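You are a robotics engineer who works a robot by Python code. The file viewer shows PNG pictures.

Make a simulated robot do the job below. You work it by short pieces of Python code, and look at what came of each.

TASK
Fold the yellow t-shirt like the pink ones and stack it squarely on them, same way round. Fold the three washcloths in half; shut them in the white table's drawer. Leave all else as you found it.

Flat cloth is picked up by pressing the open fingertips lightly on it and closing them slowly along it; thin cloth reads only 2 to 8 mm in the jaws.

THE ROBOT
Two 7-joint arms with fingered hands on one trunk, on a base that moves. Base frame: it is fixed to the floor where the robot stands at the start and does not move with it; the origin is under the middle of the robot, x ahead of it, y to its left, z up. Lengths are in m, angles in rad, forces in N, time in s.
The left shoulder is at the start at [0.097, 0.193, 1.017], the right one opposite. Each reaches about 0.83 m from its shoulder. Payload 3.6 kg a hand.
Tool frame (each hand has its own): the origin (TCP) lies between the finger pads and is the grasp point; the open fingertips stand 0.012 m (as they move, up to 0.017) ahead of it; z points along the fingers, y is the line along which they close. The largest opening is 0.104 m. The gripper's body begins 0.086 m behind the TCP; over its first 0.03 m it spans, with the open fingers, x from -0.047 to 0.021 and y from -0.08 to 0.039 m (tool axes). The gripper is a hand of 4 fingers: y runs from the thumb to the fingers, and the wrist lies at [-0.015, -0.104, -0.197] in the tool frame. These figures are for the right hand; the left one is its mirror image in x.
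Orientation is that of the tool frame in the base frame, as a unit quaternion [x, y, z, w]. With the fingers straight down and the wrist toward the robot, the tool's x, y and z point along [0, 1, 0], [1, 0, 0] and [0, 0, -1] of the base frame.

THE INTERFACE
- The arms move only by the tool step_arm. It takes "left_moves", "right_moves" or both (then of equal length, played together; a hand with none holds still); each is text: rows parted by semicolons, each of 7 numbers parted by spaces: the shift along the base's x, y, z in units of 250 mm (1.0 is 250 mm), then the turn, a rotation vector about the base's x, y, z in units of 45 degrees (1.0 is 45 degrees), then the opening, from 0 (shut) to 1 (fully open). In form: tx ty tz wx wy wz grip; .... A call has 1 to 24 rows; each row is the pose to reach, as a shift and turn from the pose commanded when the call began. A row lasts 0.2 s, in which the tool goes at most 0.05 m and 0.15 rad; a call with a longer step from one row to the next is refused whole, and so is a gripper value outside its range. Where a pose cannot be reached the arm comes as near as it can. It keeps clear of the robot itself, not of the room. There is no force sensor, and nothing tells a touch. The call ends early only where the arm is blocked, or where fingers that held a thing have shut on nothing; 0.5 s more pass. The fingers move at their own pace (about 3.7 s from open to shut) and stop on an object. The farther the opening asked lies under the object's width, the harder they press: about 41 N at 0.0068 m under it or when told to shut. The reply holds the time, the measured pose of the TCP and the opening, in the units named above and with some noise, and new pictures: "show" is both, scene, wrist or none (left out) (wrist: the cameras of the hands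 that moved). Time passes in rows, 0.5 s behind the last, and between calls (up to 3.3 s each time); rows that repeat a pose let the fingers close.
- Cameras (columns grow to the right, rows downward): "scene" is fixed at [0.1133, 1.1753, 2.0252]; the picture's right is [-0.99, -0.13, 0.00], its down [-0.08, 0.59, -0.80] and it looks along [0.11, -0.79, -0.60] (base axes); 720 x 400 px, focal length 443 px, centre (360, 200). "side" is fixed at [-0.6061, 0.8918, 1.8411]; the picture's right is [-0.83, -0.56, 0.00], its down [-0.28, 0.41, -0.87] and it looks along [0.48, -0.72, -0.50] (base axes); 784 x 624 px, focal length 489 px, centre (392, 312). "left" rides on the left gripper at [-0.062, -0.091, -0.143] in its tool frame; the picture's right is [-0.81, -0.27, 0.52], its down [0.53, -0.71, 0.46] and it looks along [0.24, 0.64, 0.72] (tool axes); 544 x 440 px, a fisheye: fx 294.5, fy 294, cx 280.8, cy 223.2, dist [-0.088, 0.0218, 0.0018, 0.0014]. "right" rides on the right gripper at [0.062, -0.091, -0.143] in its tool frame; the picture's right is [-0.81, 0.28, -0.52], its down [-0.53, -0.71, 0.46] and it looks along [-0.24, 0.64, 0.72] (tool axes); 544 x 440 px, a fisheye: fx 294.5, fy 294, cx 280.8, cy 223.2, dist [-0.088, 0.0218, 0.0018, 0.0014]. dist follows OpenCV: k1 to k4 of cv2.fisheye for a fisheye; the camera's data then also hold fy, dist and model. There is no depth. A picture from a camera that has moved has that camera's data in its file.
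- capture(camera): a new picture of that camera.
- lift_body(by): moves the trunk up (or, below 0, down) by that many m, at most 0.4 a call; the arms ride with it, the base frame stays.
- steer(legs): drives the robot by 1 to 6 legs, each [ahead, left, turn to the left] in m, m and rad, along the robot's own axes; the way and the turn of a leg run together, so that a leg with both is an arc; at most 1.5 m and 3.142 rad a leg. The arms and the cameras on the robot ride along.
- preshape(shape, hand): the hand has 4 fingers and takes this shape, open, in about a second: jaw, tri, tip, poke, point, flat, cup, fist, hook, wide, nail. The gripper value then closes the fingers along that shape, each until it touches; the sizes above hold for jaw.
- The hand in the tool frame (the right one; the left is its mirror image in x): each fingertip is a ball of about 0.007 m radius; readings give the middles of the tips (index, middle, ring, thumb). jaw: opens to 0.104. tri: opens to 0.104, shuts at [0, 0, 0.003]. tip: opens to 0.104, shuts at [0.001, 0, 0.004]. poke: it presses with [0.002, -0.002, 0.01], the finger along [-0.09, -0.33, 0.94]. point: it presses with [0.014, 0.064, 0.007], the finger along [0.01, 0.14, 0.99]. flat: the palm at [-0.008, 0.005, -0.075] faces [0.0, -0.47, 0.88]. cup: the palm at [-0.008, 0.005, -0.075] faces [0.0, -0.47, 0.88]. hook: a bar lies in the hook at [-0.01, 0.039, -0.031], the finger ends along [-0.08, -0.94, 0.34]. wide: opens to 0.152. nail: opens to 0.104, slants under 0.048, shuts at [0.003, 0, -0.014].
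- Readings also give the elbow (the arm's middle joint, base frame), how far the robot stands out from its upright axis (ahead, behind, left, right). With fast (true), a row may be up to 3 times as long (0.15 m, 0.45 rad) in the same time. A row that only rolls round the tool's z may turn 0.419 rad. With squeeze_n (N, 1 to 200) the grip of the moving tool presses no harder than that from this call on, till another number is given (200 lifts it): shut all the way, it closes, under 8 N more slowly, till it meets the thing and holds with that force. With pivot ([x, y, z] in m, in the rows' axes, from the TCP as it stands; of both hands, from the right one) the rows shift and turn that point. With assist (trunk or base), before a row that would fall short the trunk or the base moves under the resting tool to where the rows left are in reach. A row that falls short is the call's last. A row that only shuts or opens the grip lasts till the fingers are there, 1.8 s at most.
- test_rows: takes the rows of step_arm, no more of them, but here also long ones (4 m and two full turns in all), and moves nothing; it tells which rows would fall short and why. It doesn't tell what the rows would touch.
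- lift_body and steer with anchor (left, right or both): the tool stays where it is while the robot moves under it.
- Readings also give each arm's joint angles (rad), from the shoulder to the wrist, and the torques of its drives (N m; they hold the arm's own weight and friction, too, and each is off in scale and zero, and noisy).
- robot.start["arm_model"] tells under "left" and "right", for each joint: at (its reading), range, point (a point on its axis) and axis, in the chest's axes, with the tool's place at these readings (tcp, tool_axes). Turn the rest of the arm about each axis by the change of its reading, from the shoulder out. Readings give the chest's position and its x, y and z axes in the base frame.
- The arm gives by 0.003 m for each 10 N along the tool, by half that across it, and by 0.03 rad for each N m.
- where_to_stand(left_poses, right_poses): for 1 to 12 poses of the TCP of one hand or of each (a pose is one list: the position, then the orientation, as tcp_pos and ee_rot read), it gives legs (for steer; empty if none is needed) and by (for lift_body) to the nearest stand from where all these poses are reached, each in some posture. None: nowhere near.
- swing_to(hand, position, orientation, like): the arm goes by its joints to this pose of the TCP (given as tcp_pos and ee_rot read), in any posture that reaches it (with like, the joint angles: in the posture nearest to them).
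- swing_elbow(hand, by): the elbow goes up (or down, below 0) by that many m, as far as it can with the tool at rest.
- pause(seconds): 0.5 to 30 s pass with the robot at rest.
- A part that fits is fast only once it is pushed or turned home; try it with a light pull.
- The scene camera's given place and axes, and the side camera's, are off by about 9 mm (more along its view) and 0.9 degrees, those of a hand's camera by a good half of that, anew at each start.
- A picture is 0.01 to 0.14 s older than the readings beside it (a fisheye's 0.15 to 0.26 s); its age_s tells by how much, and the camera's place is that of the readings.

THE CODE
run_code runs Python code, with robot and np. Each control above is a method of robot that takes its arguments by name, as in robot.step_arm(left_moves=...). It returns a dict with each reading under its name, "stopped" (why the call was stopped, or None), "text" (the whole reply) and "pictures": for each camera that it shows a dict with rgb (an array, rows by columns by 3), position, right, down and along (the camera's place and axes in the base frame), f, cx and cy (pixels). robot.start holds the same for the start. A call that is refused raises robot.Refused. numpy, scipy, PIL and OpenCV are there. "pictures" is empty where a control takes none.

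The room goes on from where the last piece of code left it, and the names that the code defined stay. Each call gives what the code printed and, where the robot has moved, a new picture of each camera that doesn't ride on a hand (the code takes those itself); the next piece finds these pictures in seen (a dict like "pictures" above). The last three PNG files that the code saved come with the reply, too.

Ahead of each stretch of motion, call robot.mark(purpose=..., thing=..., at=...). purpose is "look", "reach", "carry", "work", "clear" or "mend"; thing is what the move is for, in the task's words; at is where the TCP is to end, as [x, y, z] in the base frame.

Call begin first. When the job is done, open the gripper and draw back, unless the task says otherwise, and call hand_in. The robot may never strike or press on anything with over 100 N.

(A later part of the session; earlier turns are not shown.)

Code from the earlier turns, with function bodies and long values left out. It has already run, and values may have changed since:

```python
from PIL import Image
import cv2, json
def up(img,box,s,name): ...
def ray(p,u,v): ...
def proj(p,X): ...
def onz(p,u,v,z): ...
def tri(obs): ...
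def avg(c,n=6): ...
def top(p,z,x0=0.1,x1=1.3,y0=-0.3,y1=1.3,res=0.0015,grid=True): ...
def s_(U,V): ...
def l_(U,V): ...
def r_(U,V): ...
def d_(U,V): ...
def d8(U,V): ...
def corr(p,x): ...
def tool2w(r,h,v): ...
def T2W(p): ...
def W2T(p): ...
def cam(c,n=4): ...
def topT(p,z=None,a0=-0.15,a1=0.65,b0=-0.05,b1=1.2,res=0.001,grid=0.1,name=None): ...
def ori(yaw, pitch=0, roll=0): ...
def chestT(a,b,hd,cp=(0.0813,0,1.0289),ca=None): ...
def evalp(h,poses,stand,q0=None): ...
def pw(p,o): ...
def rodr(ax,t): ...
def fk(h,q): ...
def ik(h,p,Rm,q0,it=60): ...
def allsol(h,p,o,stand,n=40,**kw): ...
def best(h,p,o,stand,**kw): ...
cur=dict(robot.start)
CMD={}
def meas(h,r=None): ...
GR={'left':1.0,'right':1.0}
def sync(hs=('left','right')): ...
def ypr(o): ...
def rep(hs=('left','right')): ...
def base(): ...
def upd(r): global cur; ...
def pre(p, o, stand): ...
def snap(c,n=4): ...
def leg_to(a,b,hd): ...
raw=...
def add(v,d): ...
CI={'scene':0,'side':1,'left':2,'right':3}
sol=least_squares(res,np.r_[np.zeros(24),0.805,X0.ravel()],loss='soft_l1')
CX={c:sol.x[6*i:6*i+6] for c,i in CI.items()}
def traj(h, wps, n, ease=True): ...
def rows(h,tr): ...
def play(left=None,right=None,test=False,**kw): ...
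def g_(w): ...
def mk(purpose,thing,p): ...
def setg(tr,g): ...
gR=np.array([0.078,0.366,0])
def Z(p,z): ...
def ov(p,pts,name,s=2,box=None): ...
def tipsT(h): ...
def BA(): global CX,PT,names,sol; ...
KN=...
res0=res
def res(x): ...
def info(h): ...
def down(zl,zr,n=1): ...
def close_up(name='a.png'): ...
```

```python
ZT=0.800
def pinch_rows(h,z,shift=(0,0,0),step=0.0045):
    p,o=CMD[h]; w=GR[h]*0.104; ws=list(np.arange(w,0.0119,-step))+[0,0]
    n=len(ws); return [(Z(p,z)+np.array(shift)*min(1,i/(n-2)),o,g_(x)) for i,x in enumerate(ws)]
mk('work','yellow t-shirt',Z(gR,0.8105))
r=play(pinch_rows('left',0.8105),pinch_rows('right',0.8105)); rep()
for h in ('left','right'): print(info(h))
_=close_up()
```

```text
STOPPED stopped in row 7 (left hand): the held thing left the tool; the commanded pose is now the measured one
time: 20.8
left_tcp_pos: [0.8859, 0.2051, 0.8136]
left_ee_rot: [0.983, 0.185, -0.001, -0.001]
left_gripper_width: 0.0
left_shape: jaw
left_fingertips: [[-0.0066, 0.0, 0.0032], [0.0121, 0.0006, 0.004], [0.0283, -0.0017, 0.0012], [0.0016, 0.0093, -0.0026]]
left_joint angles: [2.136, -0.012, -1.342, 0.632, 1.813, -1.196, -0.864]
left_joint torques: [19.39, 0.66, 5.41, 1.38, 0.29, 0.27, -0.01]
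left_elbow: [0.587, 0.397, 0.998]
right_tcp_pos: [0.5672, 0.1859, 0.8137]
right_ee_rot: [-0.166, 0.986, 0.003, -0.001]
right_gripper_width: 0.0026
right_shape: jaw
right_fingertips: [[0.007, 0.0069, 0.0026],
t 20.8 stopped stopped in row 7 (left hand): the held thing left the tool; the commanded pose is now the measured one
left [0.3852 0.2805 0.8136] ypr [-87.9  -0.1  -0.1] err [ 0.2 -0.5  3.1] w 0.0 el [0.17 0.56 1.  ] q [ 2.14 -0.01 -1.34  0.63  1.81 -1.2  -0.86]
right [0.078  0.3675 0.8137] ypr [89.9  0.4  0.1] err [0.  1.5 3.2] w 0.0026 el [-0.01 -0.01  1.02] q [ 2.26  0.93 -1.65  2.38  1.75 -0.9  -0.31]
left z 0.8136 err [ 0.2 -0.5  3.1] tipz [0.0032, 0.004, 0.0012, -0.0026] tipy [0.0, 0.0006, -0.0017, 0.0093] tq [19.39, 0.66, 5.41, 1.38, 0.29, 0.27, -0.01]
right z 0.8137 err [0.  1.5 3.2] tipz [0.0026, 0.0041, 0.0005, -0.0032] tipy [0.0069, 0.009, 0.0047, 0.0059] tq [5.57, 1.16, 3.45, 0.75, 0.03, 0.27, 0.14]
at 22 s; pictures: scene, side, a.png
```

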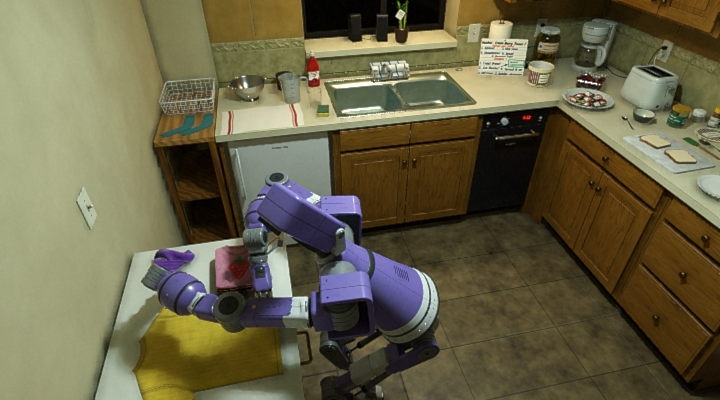

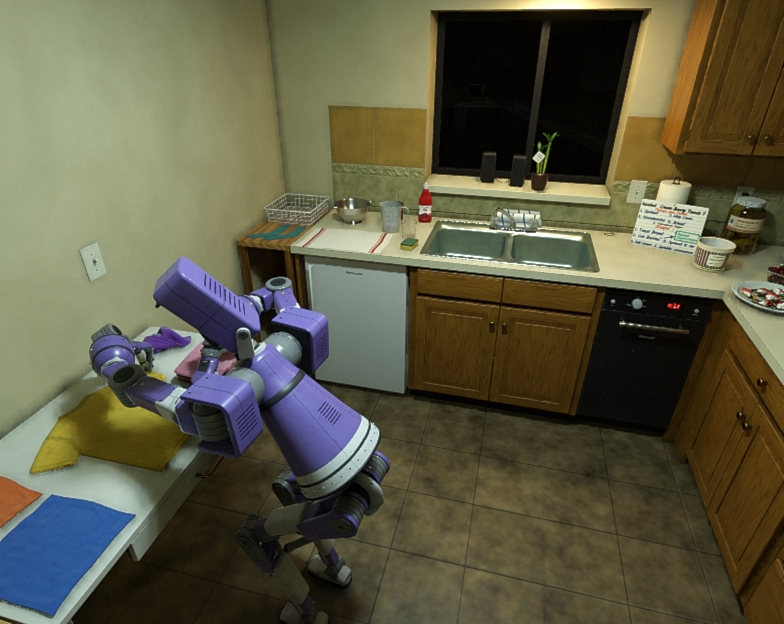

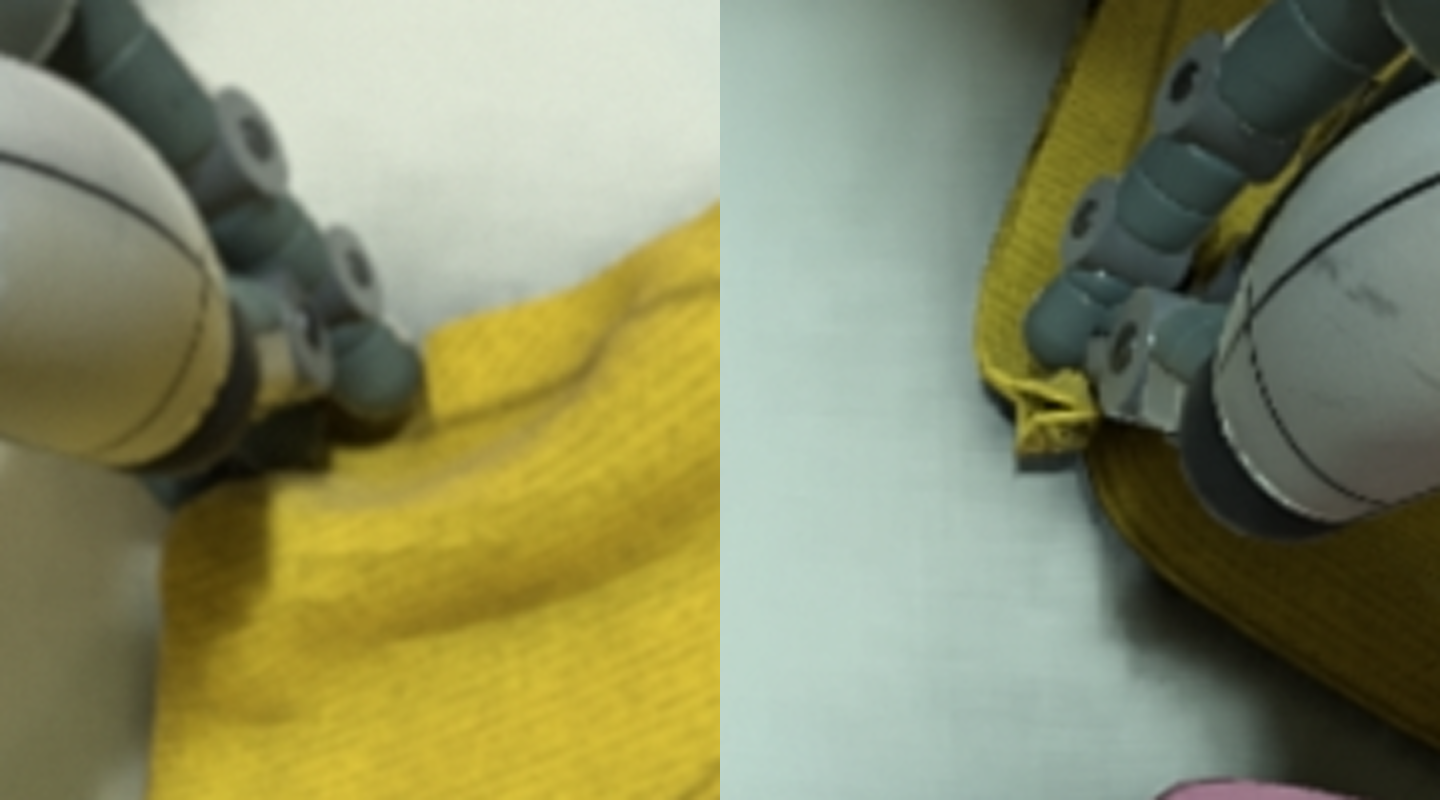

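```python
sync(); GR.update(left=0,right=0)
a=snap('left');b=snap('right');S2=snap('scene');D2=snap('side')
up(a['rgb'],(0,0,544,440),2,'a.png');up(b['rgb'],(0,0,544,440),2,'b.png')
topT(D2,a0=-0.05,b0=0.1,b1=0.9,res=0.0008,grid=0.05,name='c.png')
print(r['text'])
```

```text
time: 20.8
left_tcp_pos: [0.8859, 0.2051, 0.8136]
left_ee_rot: [0.983, 0.185, -0.001, -0.001]
left_gripper_width: 0.0
left_shape: jaw
left_fingertips: [[-0.0066, 0.0, 0.0032], [0.0121, 0.0006, 0.004], [0.0283, -0.0017, 0.0012], [0.0016, 0.0093, -0.0026]]
left_joint angles: [2.136, -0.012, -1.342, 0.632, 1.813, -1.196, -0.864]
left_joint torques: [19.39, 0.66, 5.41, 1.38, 0.29, 0.27, -0.01]
left_elbow: [0.587, 0.397, 0.998]
right_tcp_pos: [0.5672, 0.1859, 0.8137]
right_ee_rot: [-0.166, 0.986, 0.003, -0.001]
right_gripper_width: 0.0026
right_shape: jaw
right_fingertips: [[0.007, 0.0069, 0.0026], [-0.0142, 0.009, 0.0041], [-0.0271, 0.0047, 0.0005], [-0.0008, 0.0059, -0.0032]]
right_joint angles: [2.262, 0.934, -1.646, 2.379, 1.749, -0.895, -0.312]
right_joint torques: [5.57, 1.16, 3.45, 0.75, 0.03, 0.27, 0.14]
right_elbow: [0.613, -0.198, 1.024]
left joints allow a turn about the tool's z of: [0.0, -2.094]
right joints allow a turn about the tool's z of: [0.349, -3.316]
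trunk travel left (down, up): [-0.244, 0.292]
robot x, y, heading: [0.226, 0.154, 0.216]
stands out: [0.71, 0.29, 0.26, 0.49]
chest position: [0.3022, 0.1698, 1.0288]
chest axes: [[0.7794, 0.1714, -0.6026], [-0.2148, 0.9767, 0.0], [0.5885, 0.1294, 0.798]]
stopped in row 7 (left hand): the held thing left the tool; the commanded pose is now the measured one
at 29 s; pictures: a.png, b.png, c.png
```

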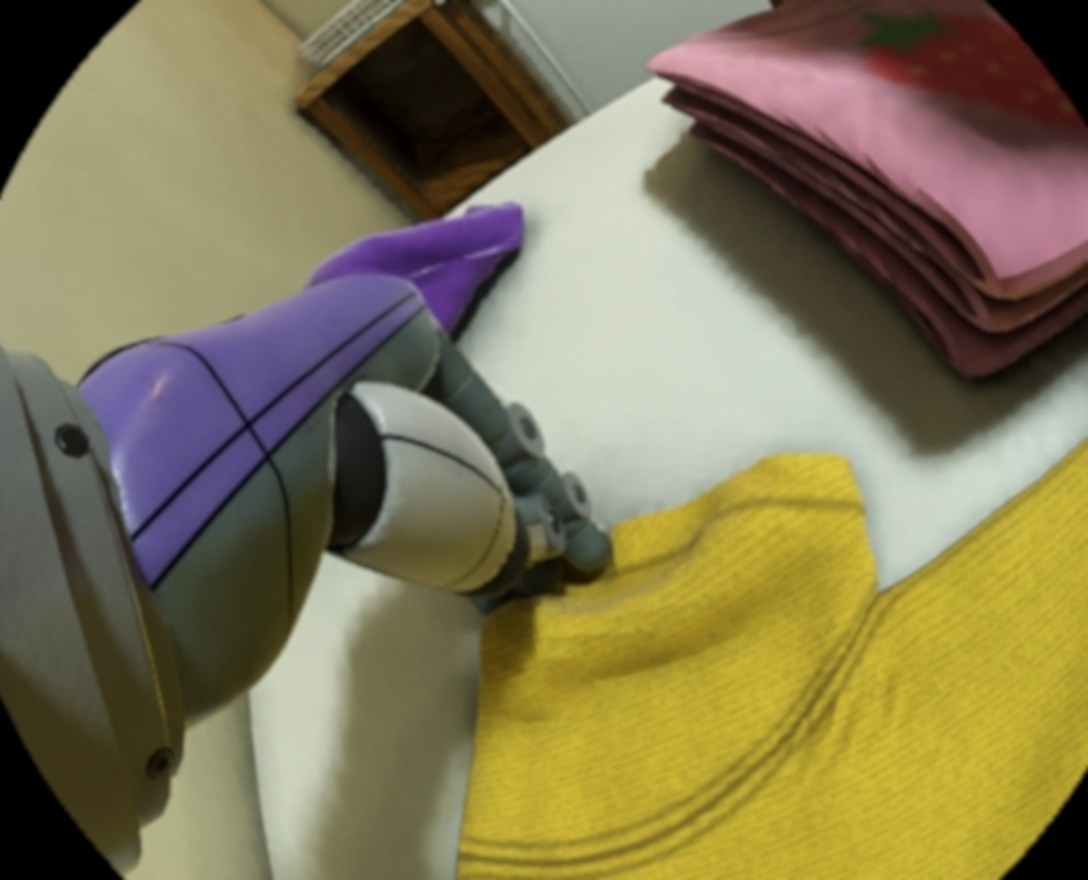

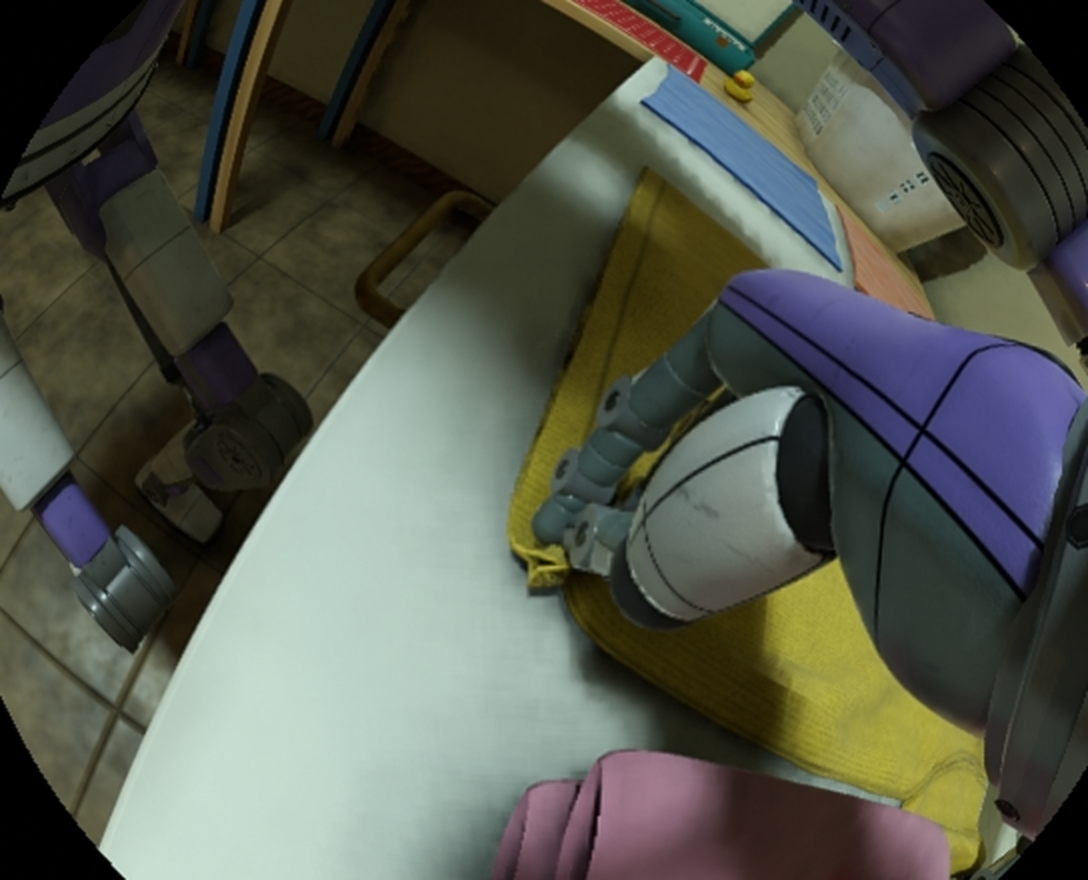

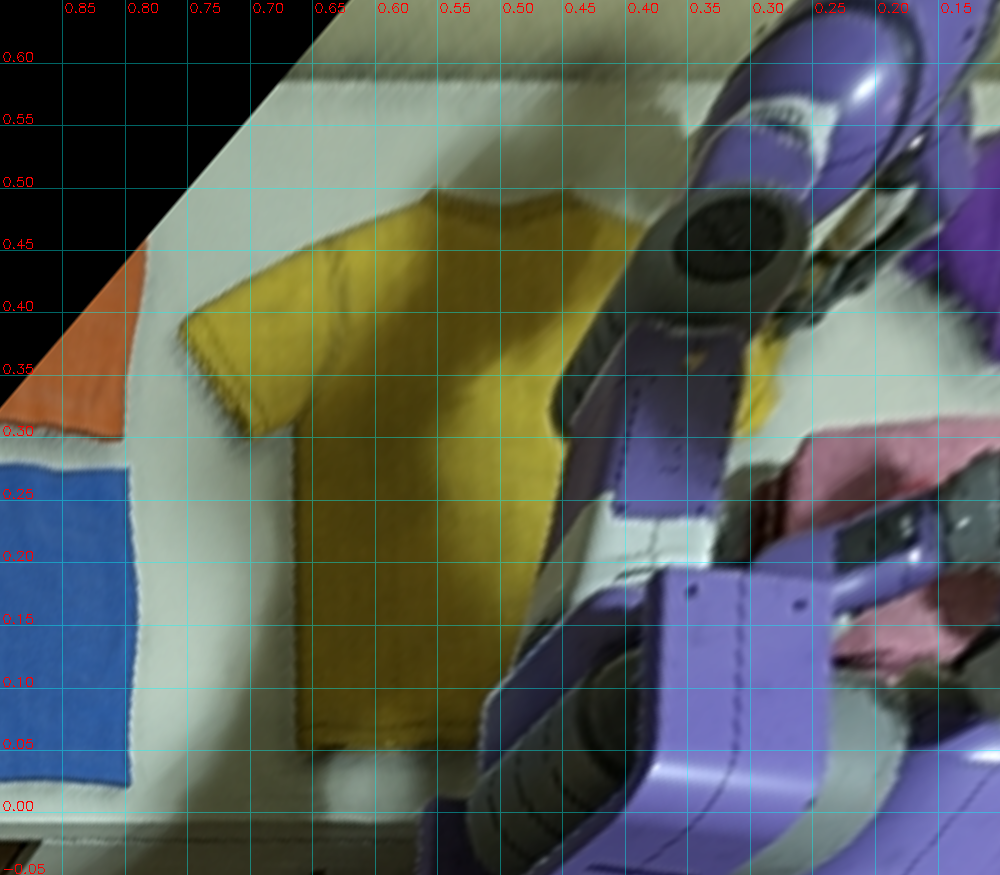

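```python
KN=[]
def res(x): return np.r_[res0(x),(x[24]-0.802)/0.0007]
import io,contextlib
with contextlib.redirect_stdout(io.StringIO()): BA()
print(CX,sol.x[24]); ZT=0.802
G1=g_(0.056)
mk('mend','yellow t-shirt',(0.385,0.29,0.84))
tr=traj('left',[(0.4,(0.385,0.282,0.838),ori(-88),g_(0.012)),(1,(0.385,0.29,0.842),ori(-88),G1)],6)
tr=[(p,o,0 if i<1 else G1) for i,(p,o,g) in enumerate(tr)]+[(tr[-1][0],tr[-1][1],G1)]
play(left=tr); rep()
a=snap('left'); print(cur['left_fingertips'])
ov(a,[Z(t,0.806) for t in tipsT('left')],'a.png')
topT(a,a0=0.25,a1=0.55,b0=0.15,b1=0.5,res=0.0004,grid=0.05,name='b.png');
```

```text
{'scene': array([-0.0013, -0.0014, -0.0015, -0.0032,  0.0034,  0.0112]), 'side': array([-0.0027, -0.0018,  0.0033,  0.0076,  0.0038,  0.0029]), 'left': array([-0.0054,  0.0037,  0.0071,  0.0108,  0.0001,  0.0193]), 'right': array([ 0.0027, -0.0005,  0.0069, -0.0089, -0.0032, -0.0022])} 0.8021029192244394
t 30.8 stopped None
left [0.3852 0.2901 0.8422] ypr [-87.9  -0.1  -0.1] err [0.2 0.1 0.2] w 0.0547 el [0.17 0.57 1.01] q [ 2.17  0.02 -1.32  0.68  1.81 -1.24 -0.83]
right [0.0779 0.3674 0.8137] ypr [89.9  0.2  0.1] err [-0.1 -0.1  0. ] w 0.0026 el [-0.01 -0.01  1.02] q [ 2.26  0.93 -1.65  2.38  1.75 -0.9  -0.31]
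[[-0.0063, 0.0349, 0.0039], [0.0111, 0.036, 0.0041], [0.027, 0.0347, -0.0001], [0.0014, -0.0364, 0.0033]]
at 31 s; pictures: scene, side, a.png, b.png
```

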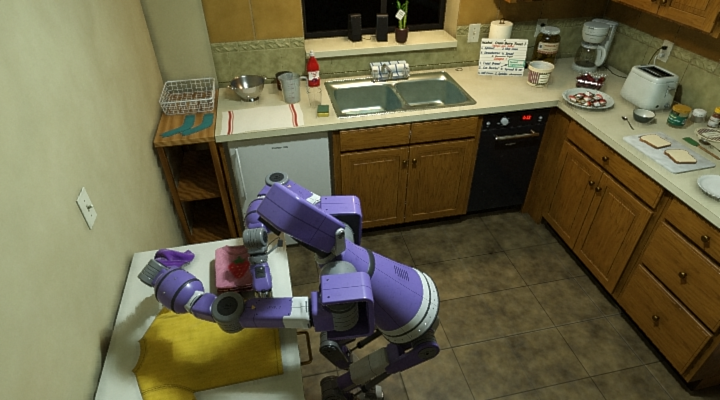

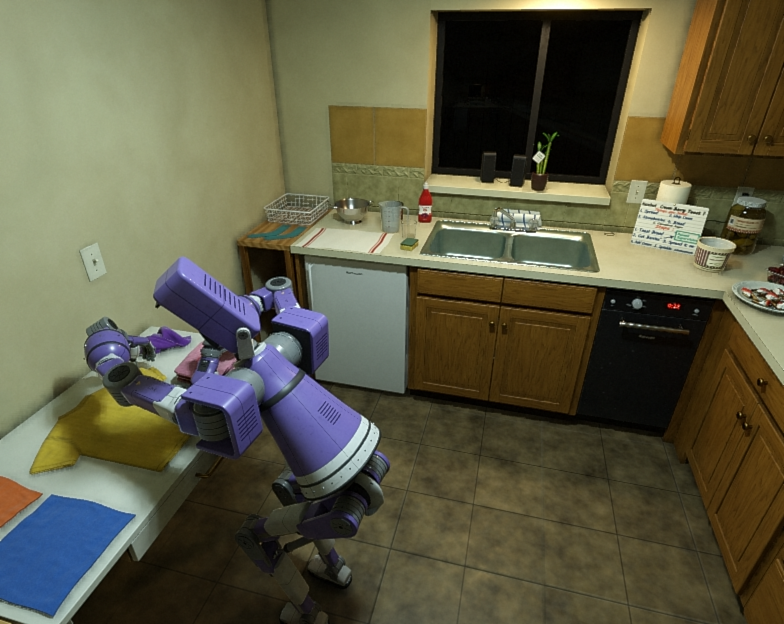

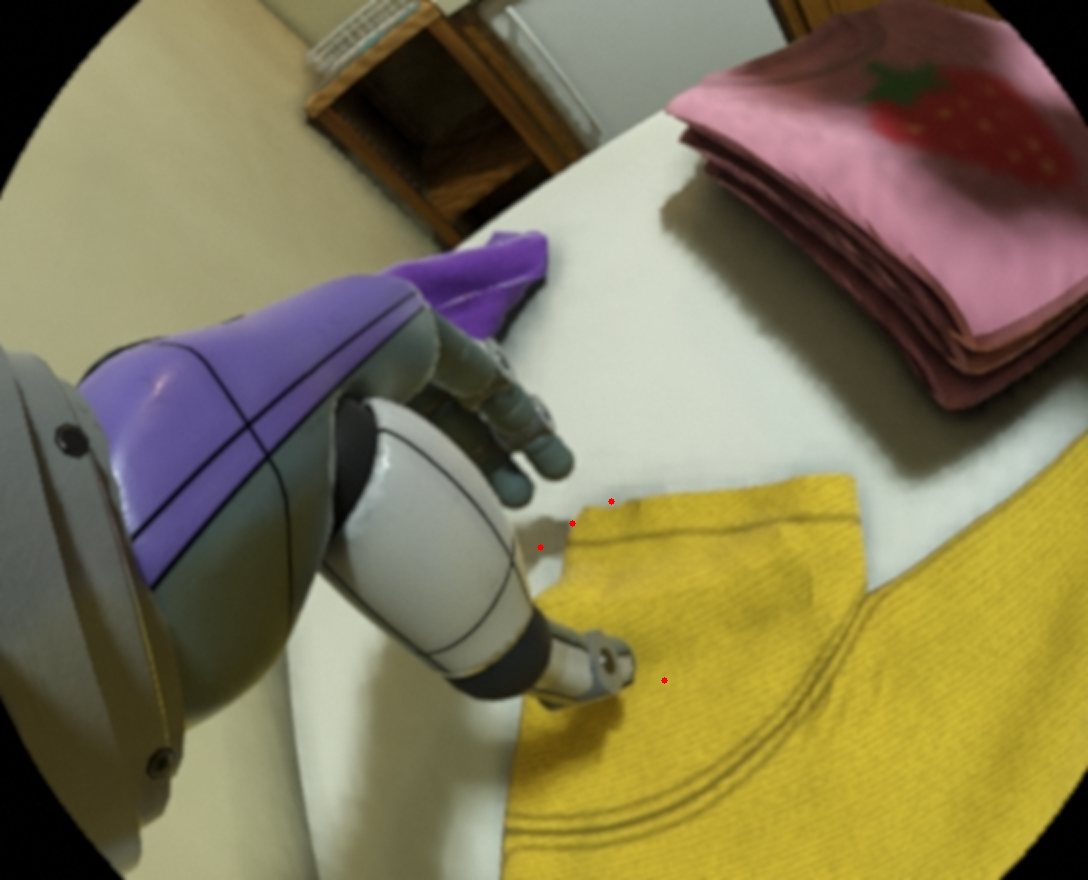

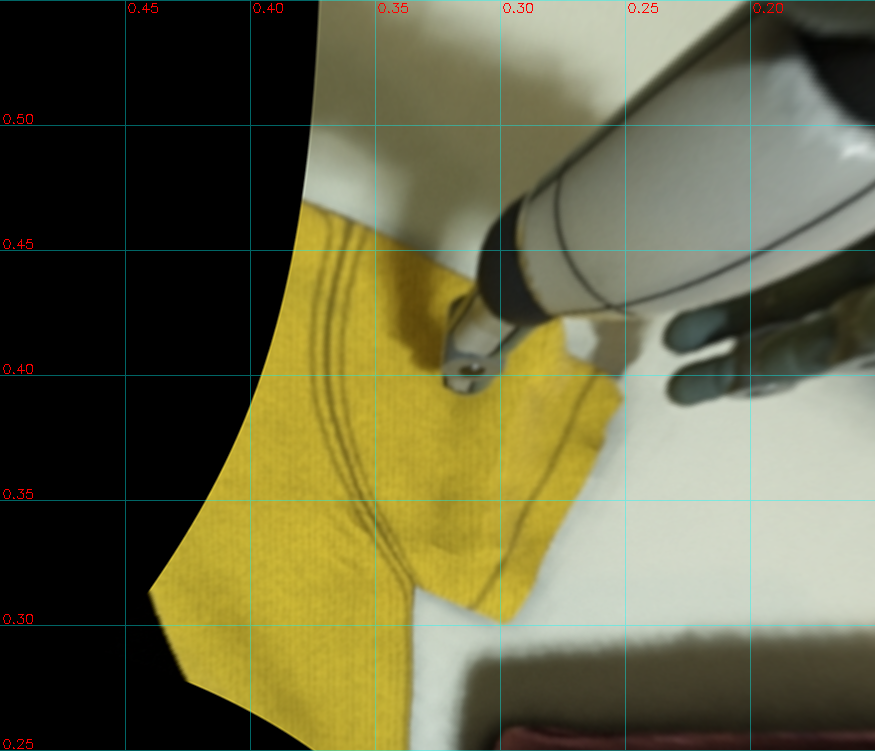

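```python
mk('mend','yellow t-shirt',(0.379,0.318,0.8105))
tr=traj('left',[(0.5,(0.379,0.300,0.826),ori(-88),G1),(1,(0.379,0.300,0.8105),ori(-88),G1)],4)
def pinch_from(p,o,w0,shift=(0,0,0),step=0.0045,wend=0.0):
    ws=list(np.arange(w0,0.0119,-step)); n=len(ws)
    out=[(np.array(p)+np.array(shift)*i/(n-1)*((w0-ws[-1])/w0),o,g_(x)) for i,x in enumerate(ws)]
    return out+[(np.array(p)+np.array(shift),o,g_(wend))]*2
tr+=pinch_from((0.379,0.300,0.8105),ori(-88),0.056,(0,0.018,0))
r=play(left=tr); rep(); print(info('left'))
a=snap('left'); up(a['rgb'],(0,0,544,440),2,'a.png')
```

```text
t 34.5 stopped None
left [0.3781 0.3183 0.8125] ypr [-87.8   0.3  -0.1] err [-0.9  0.3  2. ] w 0.0095 el [0.17 0.61 0.99] q [ 2.09  0.16 -1.32  0.89  1.77 -1.19 -0.78]
right [0.0776 0.3675 0.8138] ypr [89.8  0.3 -0.1] err [-0.4  0.   0.1] w 0.0026 el [-0.01 -0.01  1.02] q [ 2.26  0.93 -1.65  2.38  1.75 -0.9  -0.31]
left z 0.8125 err [-0.9  0.3  2. ] tipz [0.0047, 0.0029, -0.0002, -0.0027] tipy [0.0152, 0.0118, 0.0099, 0.0035] tq [17.55, 0.76, 5.46, 1.2, -0.04, 0.11, -0.11]
at 34 s; pictures: scene, side, a.png
```

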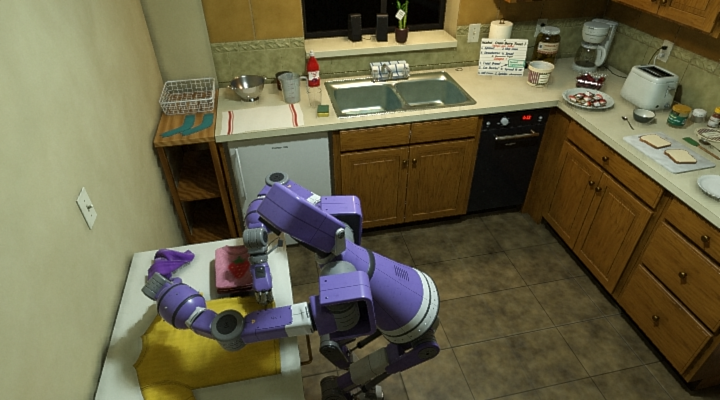

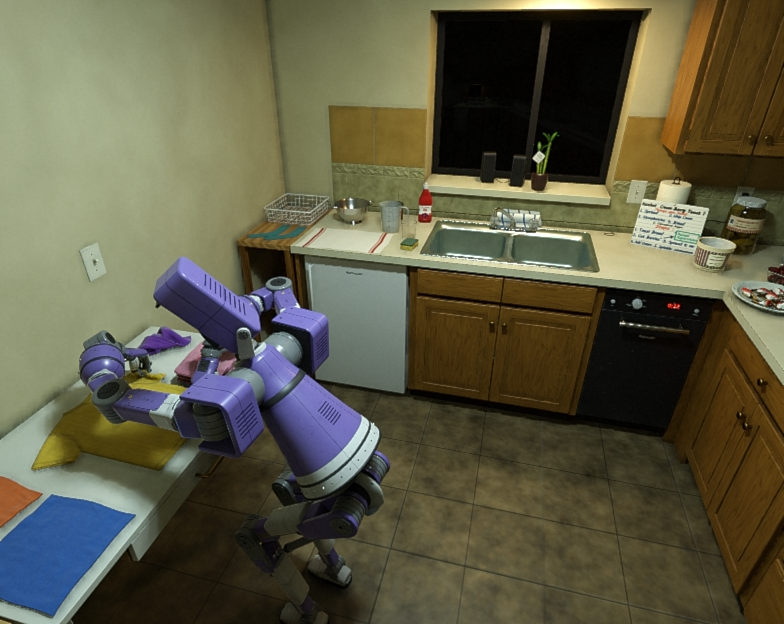

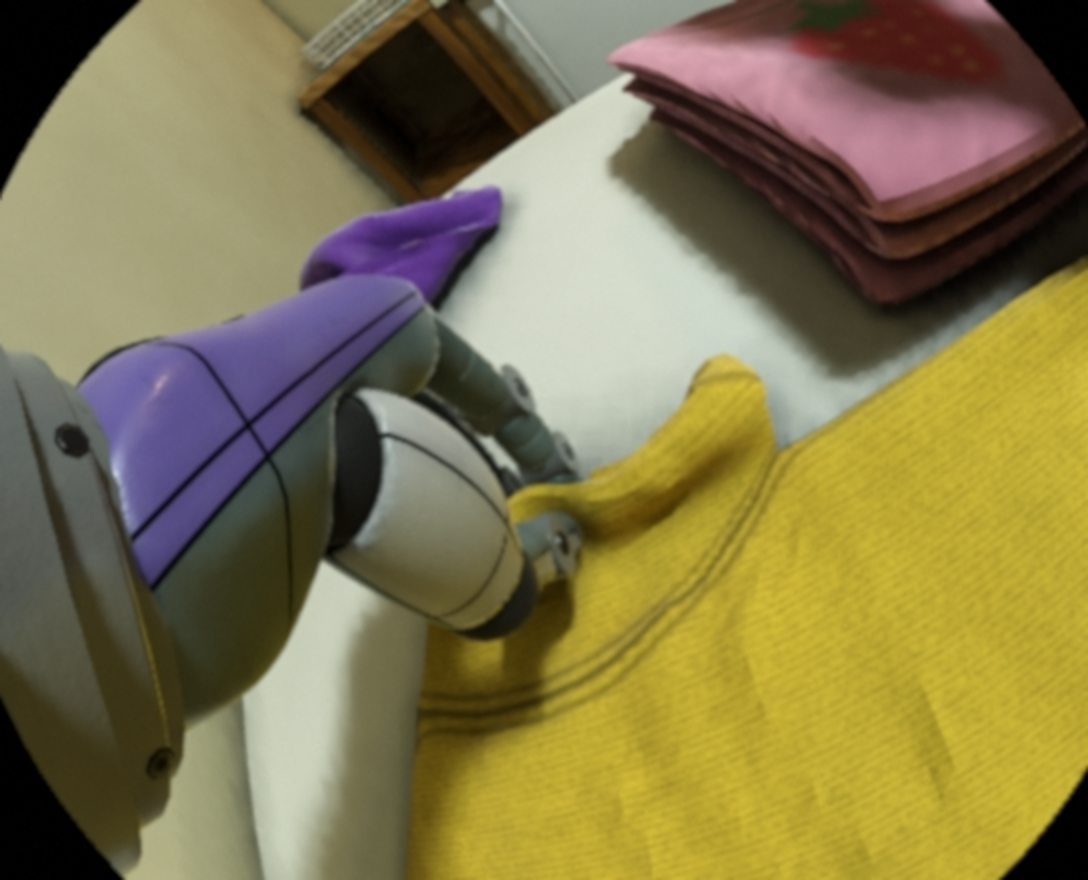

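```python
S2=snap('scene');D2=snap('side')
i1=topT(D2,a0=-0.02,a1=0.56,b0=0.25,b1=0.82,res=0.0008,grid=0.05);i2=topT(S2,a0=-0.02,a1=0.56,b0=0.25,b1=0.82,res=0.0008,grid=0.05)
Image.fromarray(np.hstack([i1,i2])).save('a.png')
topT(a,a0=0.2,a1=0.55,b0=0.2,b1=0.5,res=0.0005,grid=0.05,name='b.png');
```

```text
at 34 s; pictures: a.png, b.png
```

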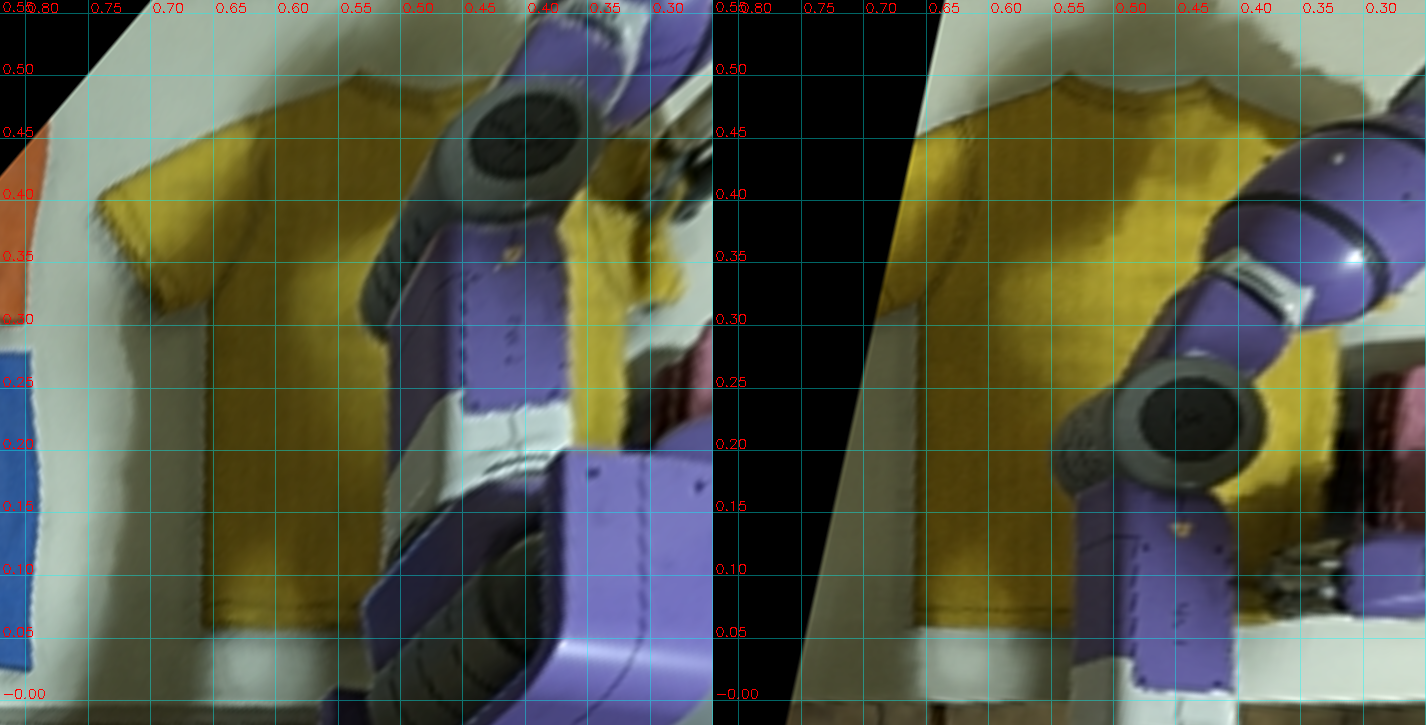

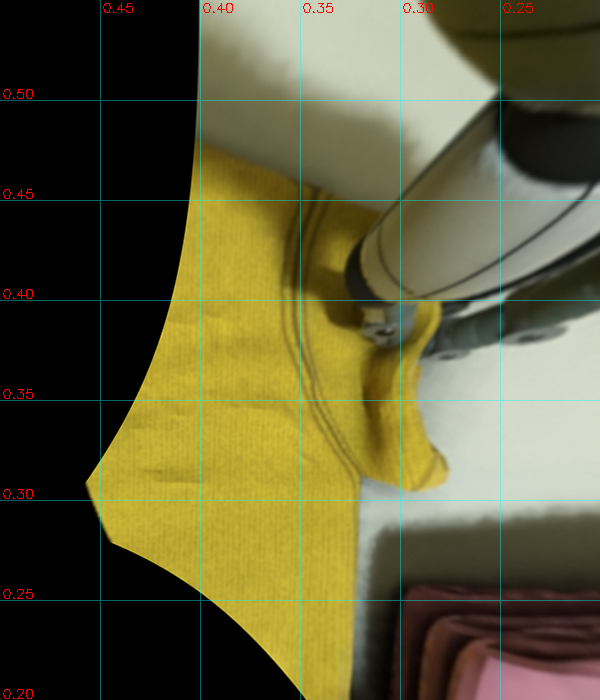

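```python
n=16
trL=traj('left',[(0.25,(0.379,0.345,0.858),ori(-88,5),0),(0.55,(0.379,0.415,0.900),ori(-88,15),0),(0.8,(0.379,0.468,0.868),ori(-88,26),0),(1,(0.379,0.487,0.830),ori(-88,32),0)],n)
trR=traj('right',[(0.25,(0.078,0.382,0.838),ori(90,-5),0),(0.55,(0.078,0.413,0.860),ori(90,-15),0),(0.8,(0.078,0.430,0.847),ori(90,-26),0),(1,(0.078,0.436,0.827),ori(90,-32),0)],n)
play(trL,trR,test=True)
mk('work','yellow t-shirt',trL[-1][0])
r=play(trL,trR); rep()
def look(a0=-0.02,a1=0.56,b0=0.25,b1=0.82,z=None,res=0.0008,wr=True):
    global S2,D2,La,Ra
    S2=snap('scene');D2=snap('side')
    i1=topT(D2,z,a0,a1,b0,b1,res,0.05);i2=topT(S2,z,a0,a1,b0,b1,res,0.05)
    Image.fromarray(np.hstack([i1,i2])).save('a.png')
    if wr:
        La=snap('left');Ra=snap('right')
        up(La['rgb'],(0,0,544,440),2,'b.png');up(Ra['rgb'],(0,0,544,440),2,'c.png')
look()
```

```text
every row is in reach
left fingertips at the last pose, as now bent (base frame): [[0.811, 0.382, 0.834], [0.827, 0.391, 0.834], [0.84, 0.4, 0.835], [0.813, 0.396, 0.834]]
right fingertips at the last pose, as now bent (base frame): [[0.537, 0.252, 0.82], [0.556, 0.261, 0.818], [0.569, 0.262, 0.823], [0.543, 0.257, 0.826]]
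t 38.2 stopped None
left [0.3791 0.4871 0.8299] ypr [-88.   32.    0.2] err [ 0.1  0.1 -0.1] w 0.0073 el [0.12 0.78 0.92] q [ 1.75  0.7  -0.95  1.17  2.23 -1.17 -1.26]
right [0.0782 0.4354 0.8259] ypr [ 89.9 -32.1   0.1] err [ 0.2 -0.6 -1.1] w 0.001 el [0.11 0.17 1.11] q [ 2.53  0.23 -1.73  2.11  1.78 -1.26  0.15]
at 38 s; pictures: scene, side, a.png, b.png, c.png
```

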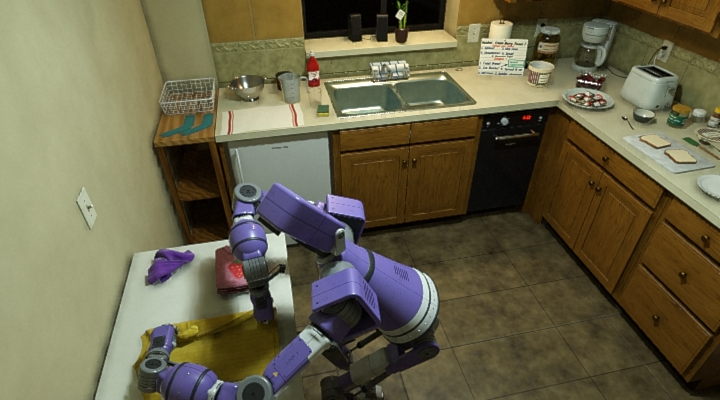

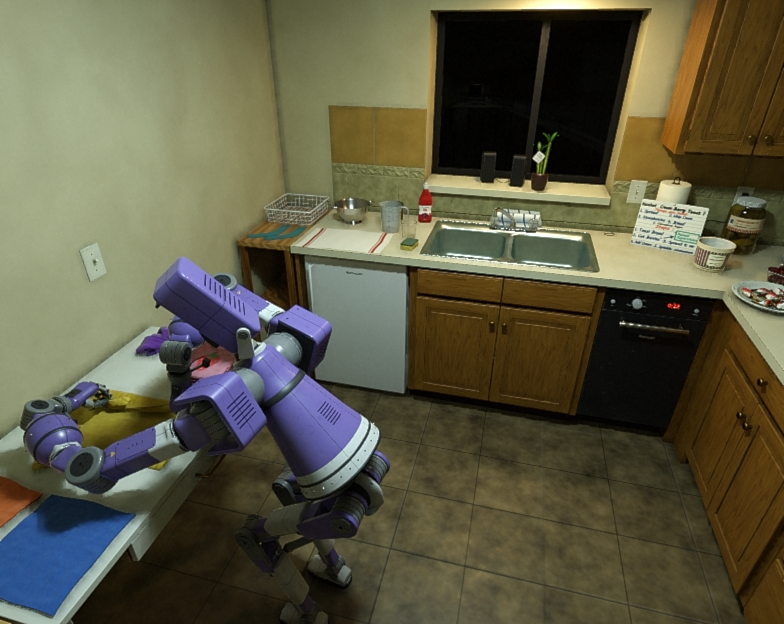

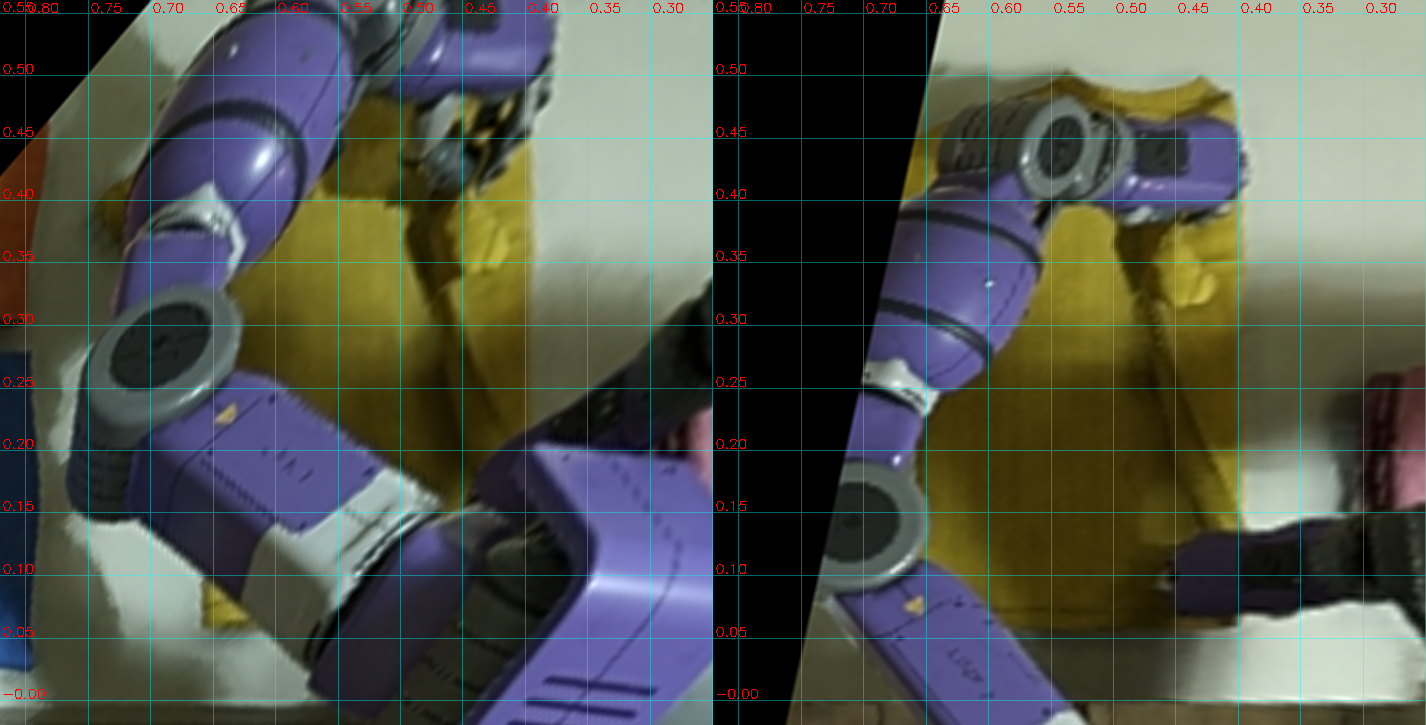

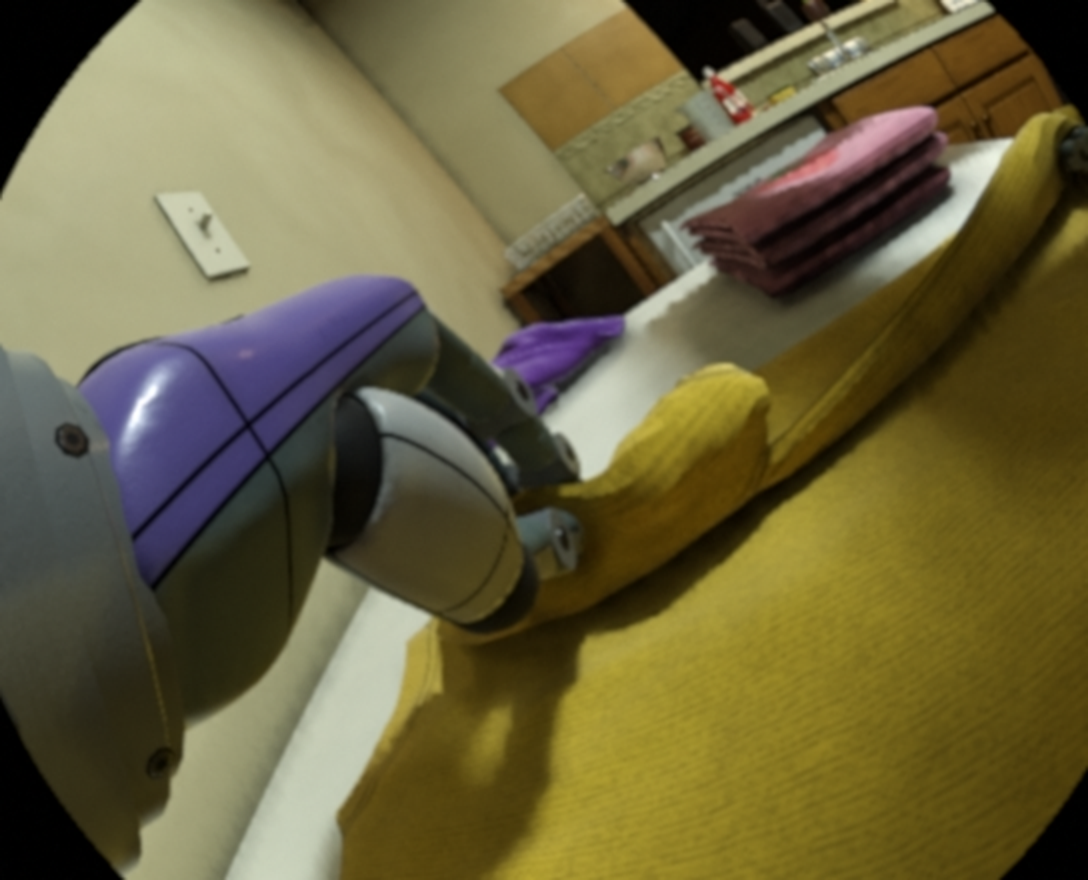

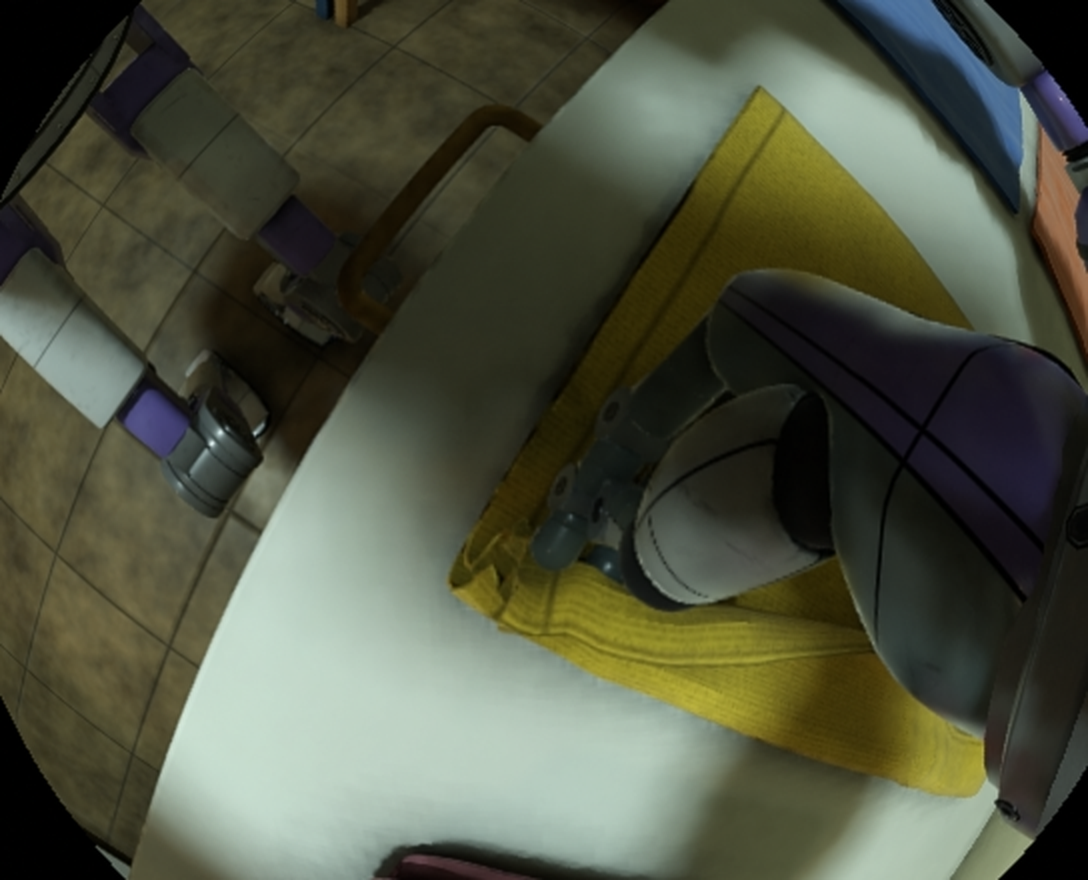

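```python
up(Ra['rgb'],(200,220,400,380),6,'a.png')
topT(Ra,z=0.815,a0=0.0,a1=0.3,b0=0.33,b1=0.55,res=0.0003,grid=0.05,name='b.png')
up(S2['rgb'],(170,290,300,360),9,'c.png')
print(cur['right_fingertips'])
```

```text
[[0.0058, -0.0025, -0.0009], [-0.0109, 0.0029, -0.0004], [-0.0273, 0.003, 0.0009], [-0.0009, 0.0171, -0.0092]]
at 38 s; pictures: a.png, b.png, c.png
```

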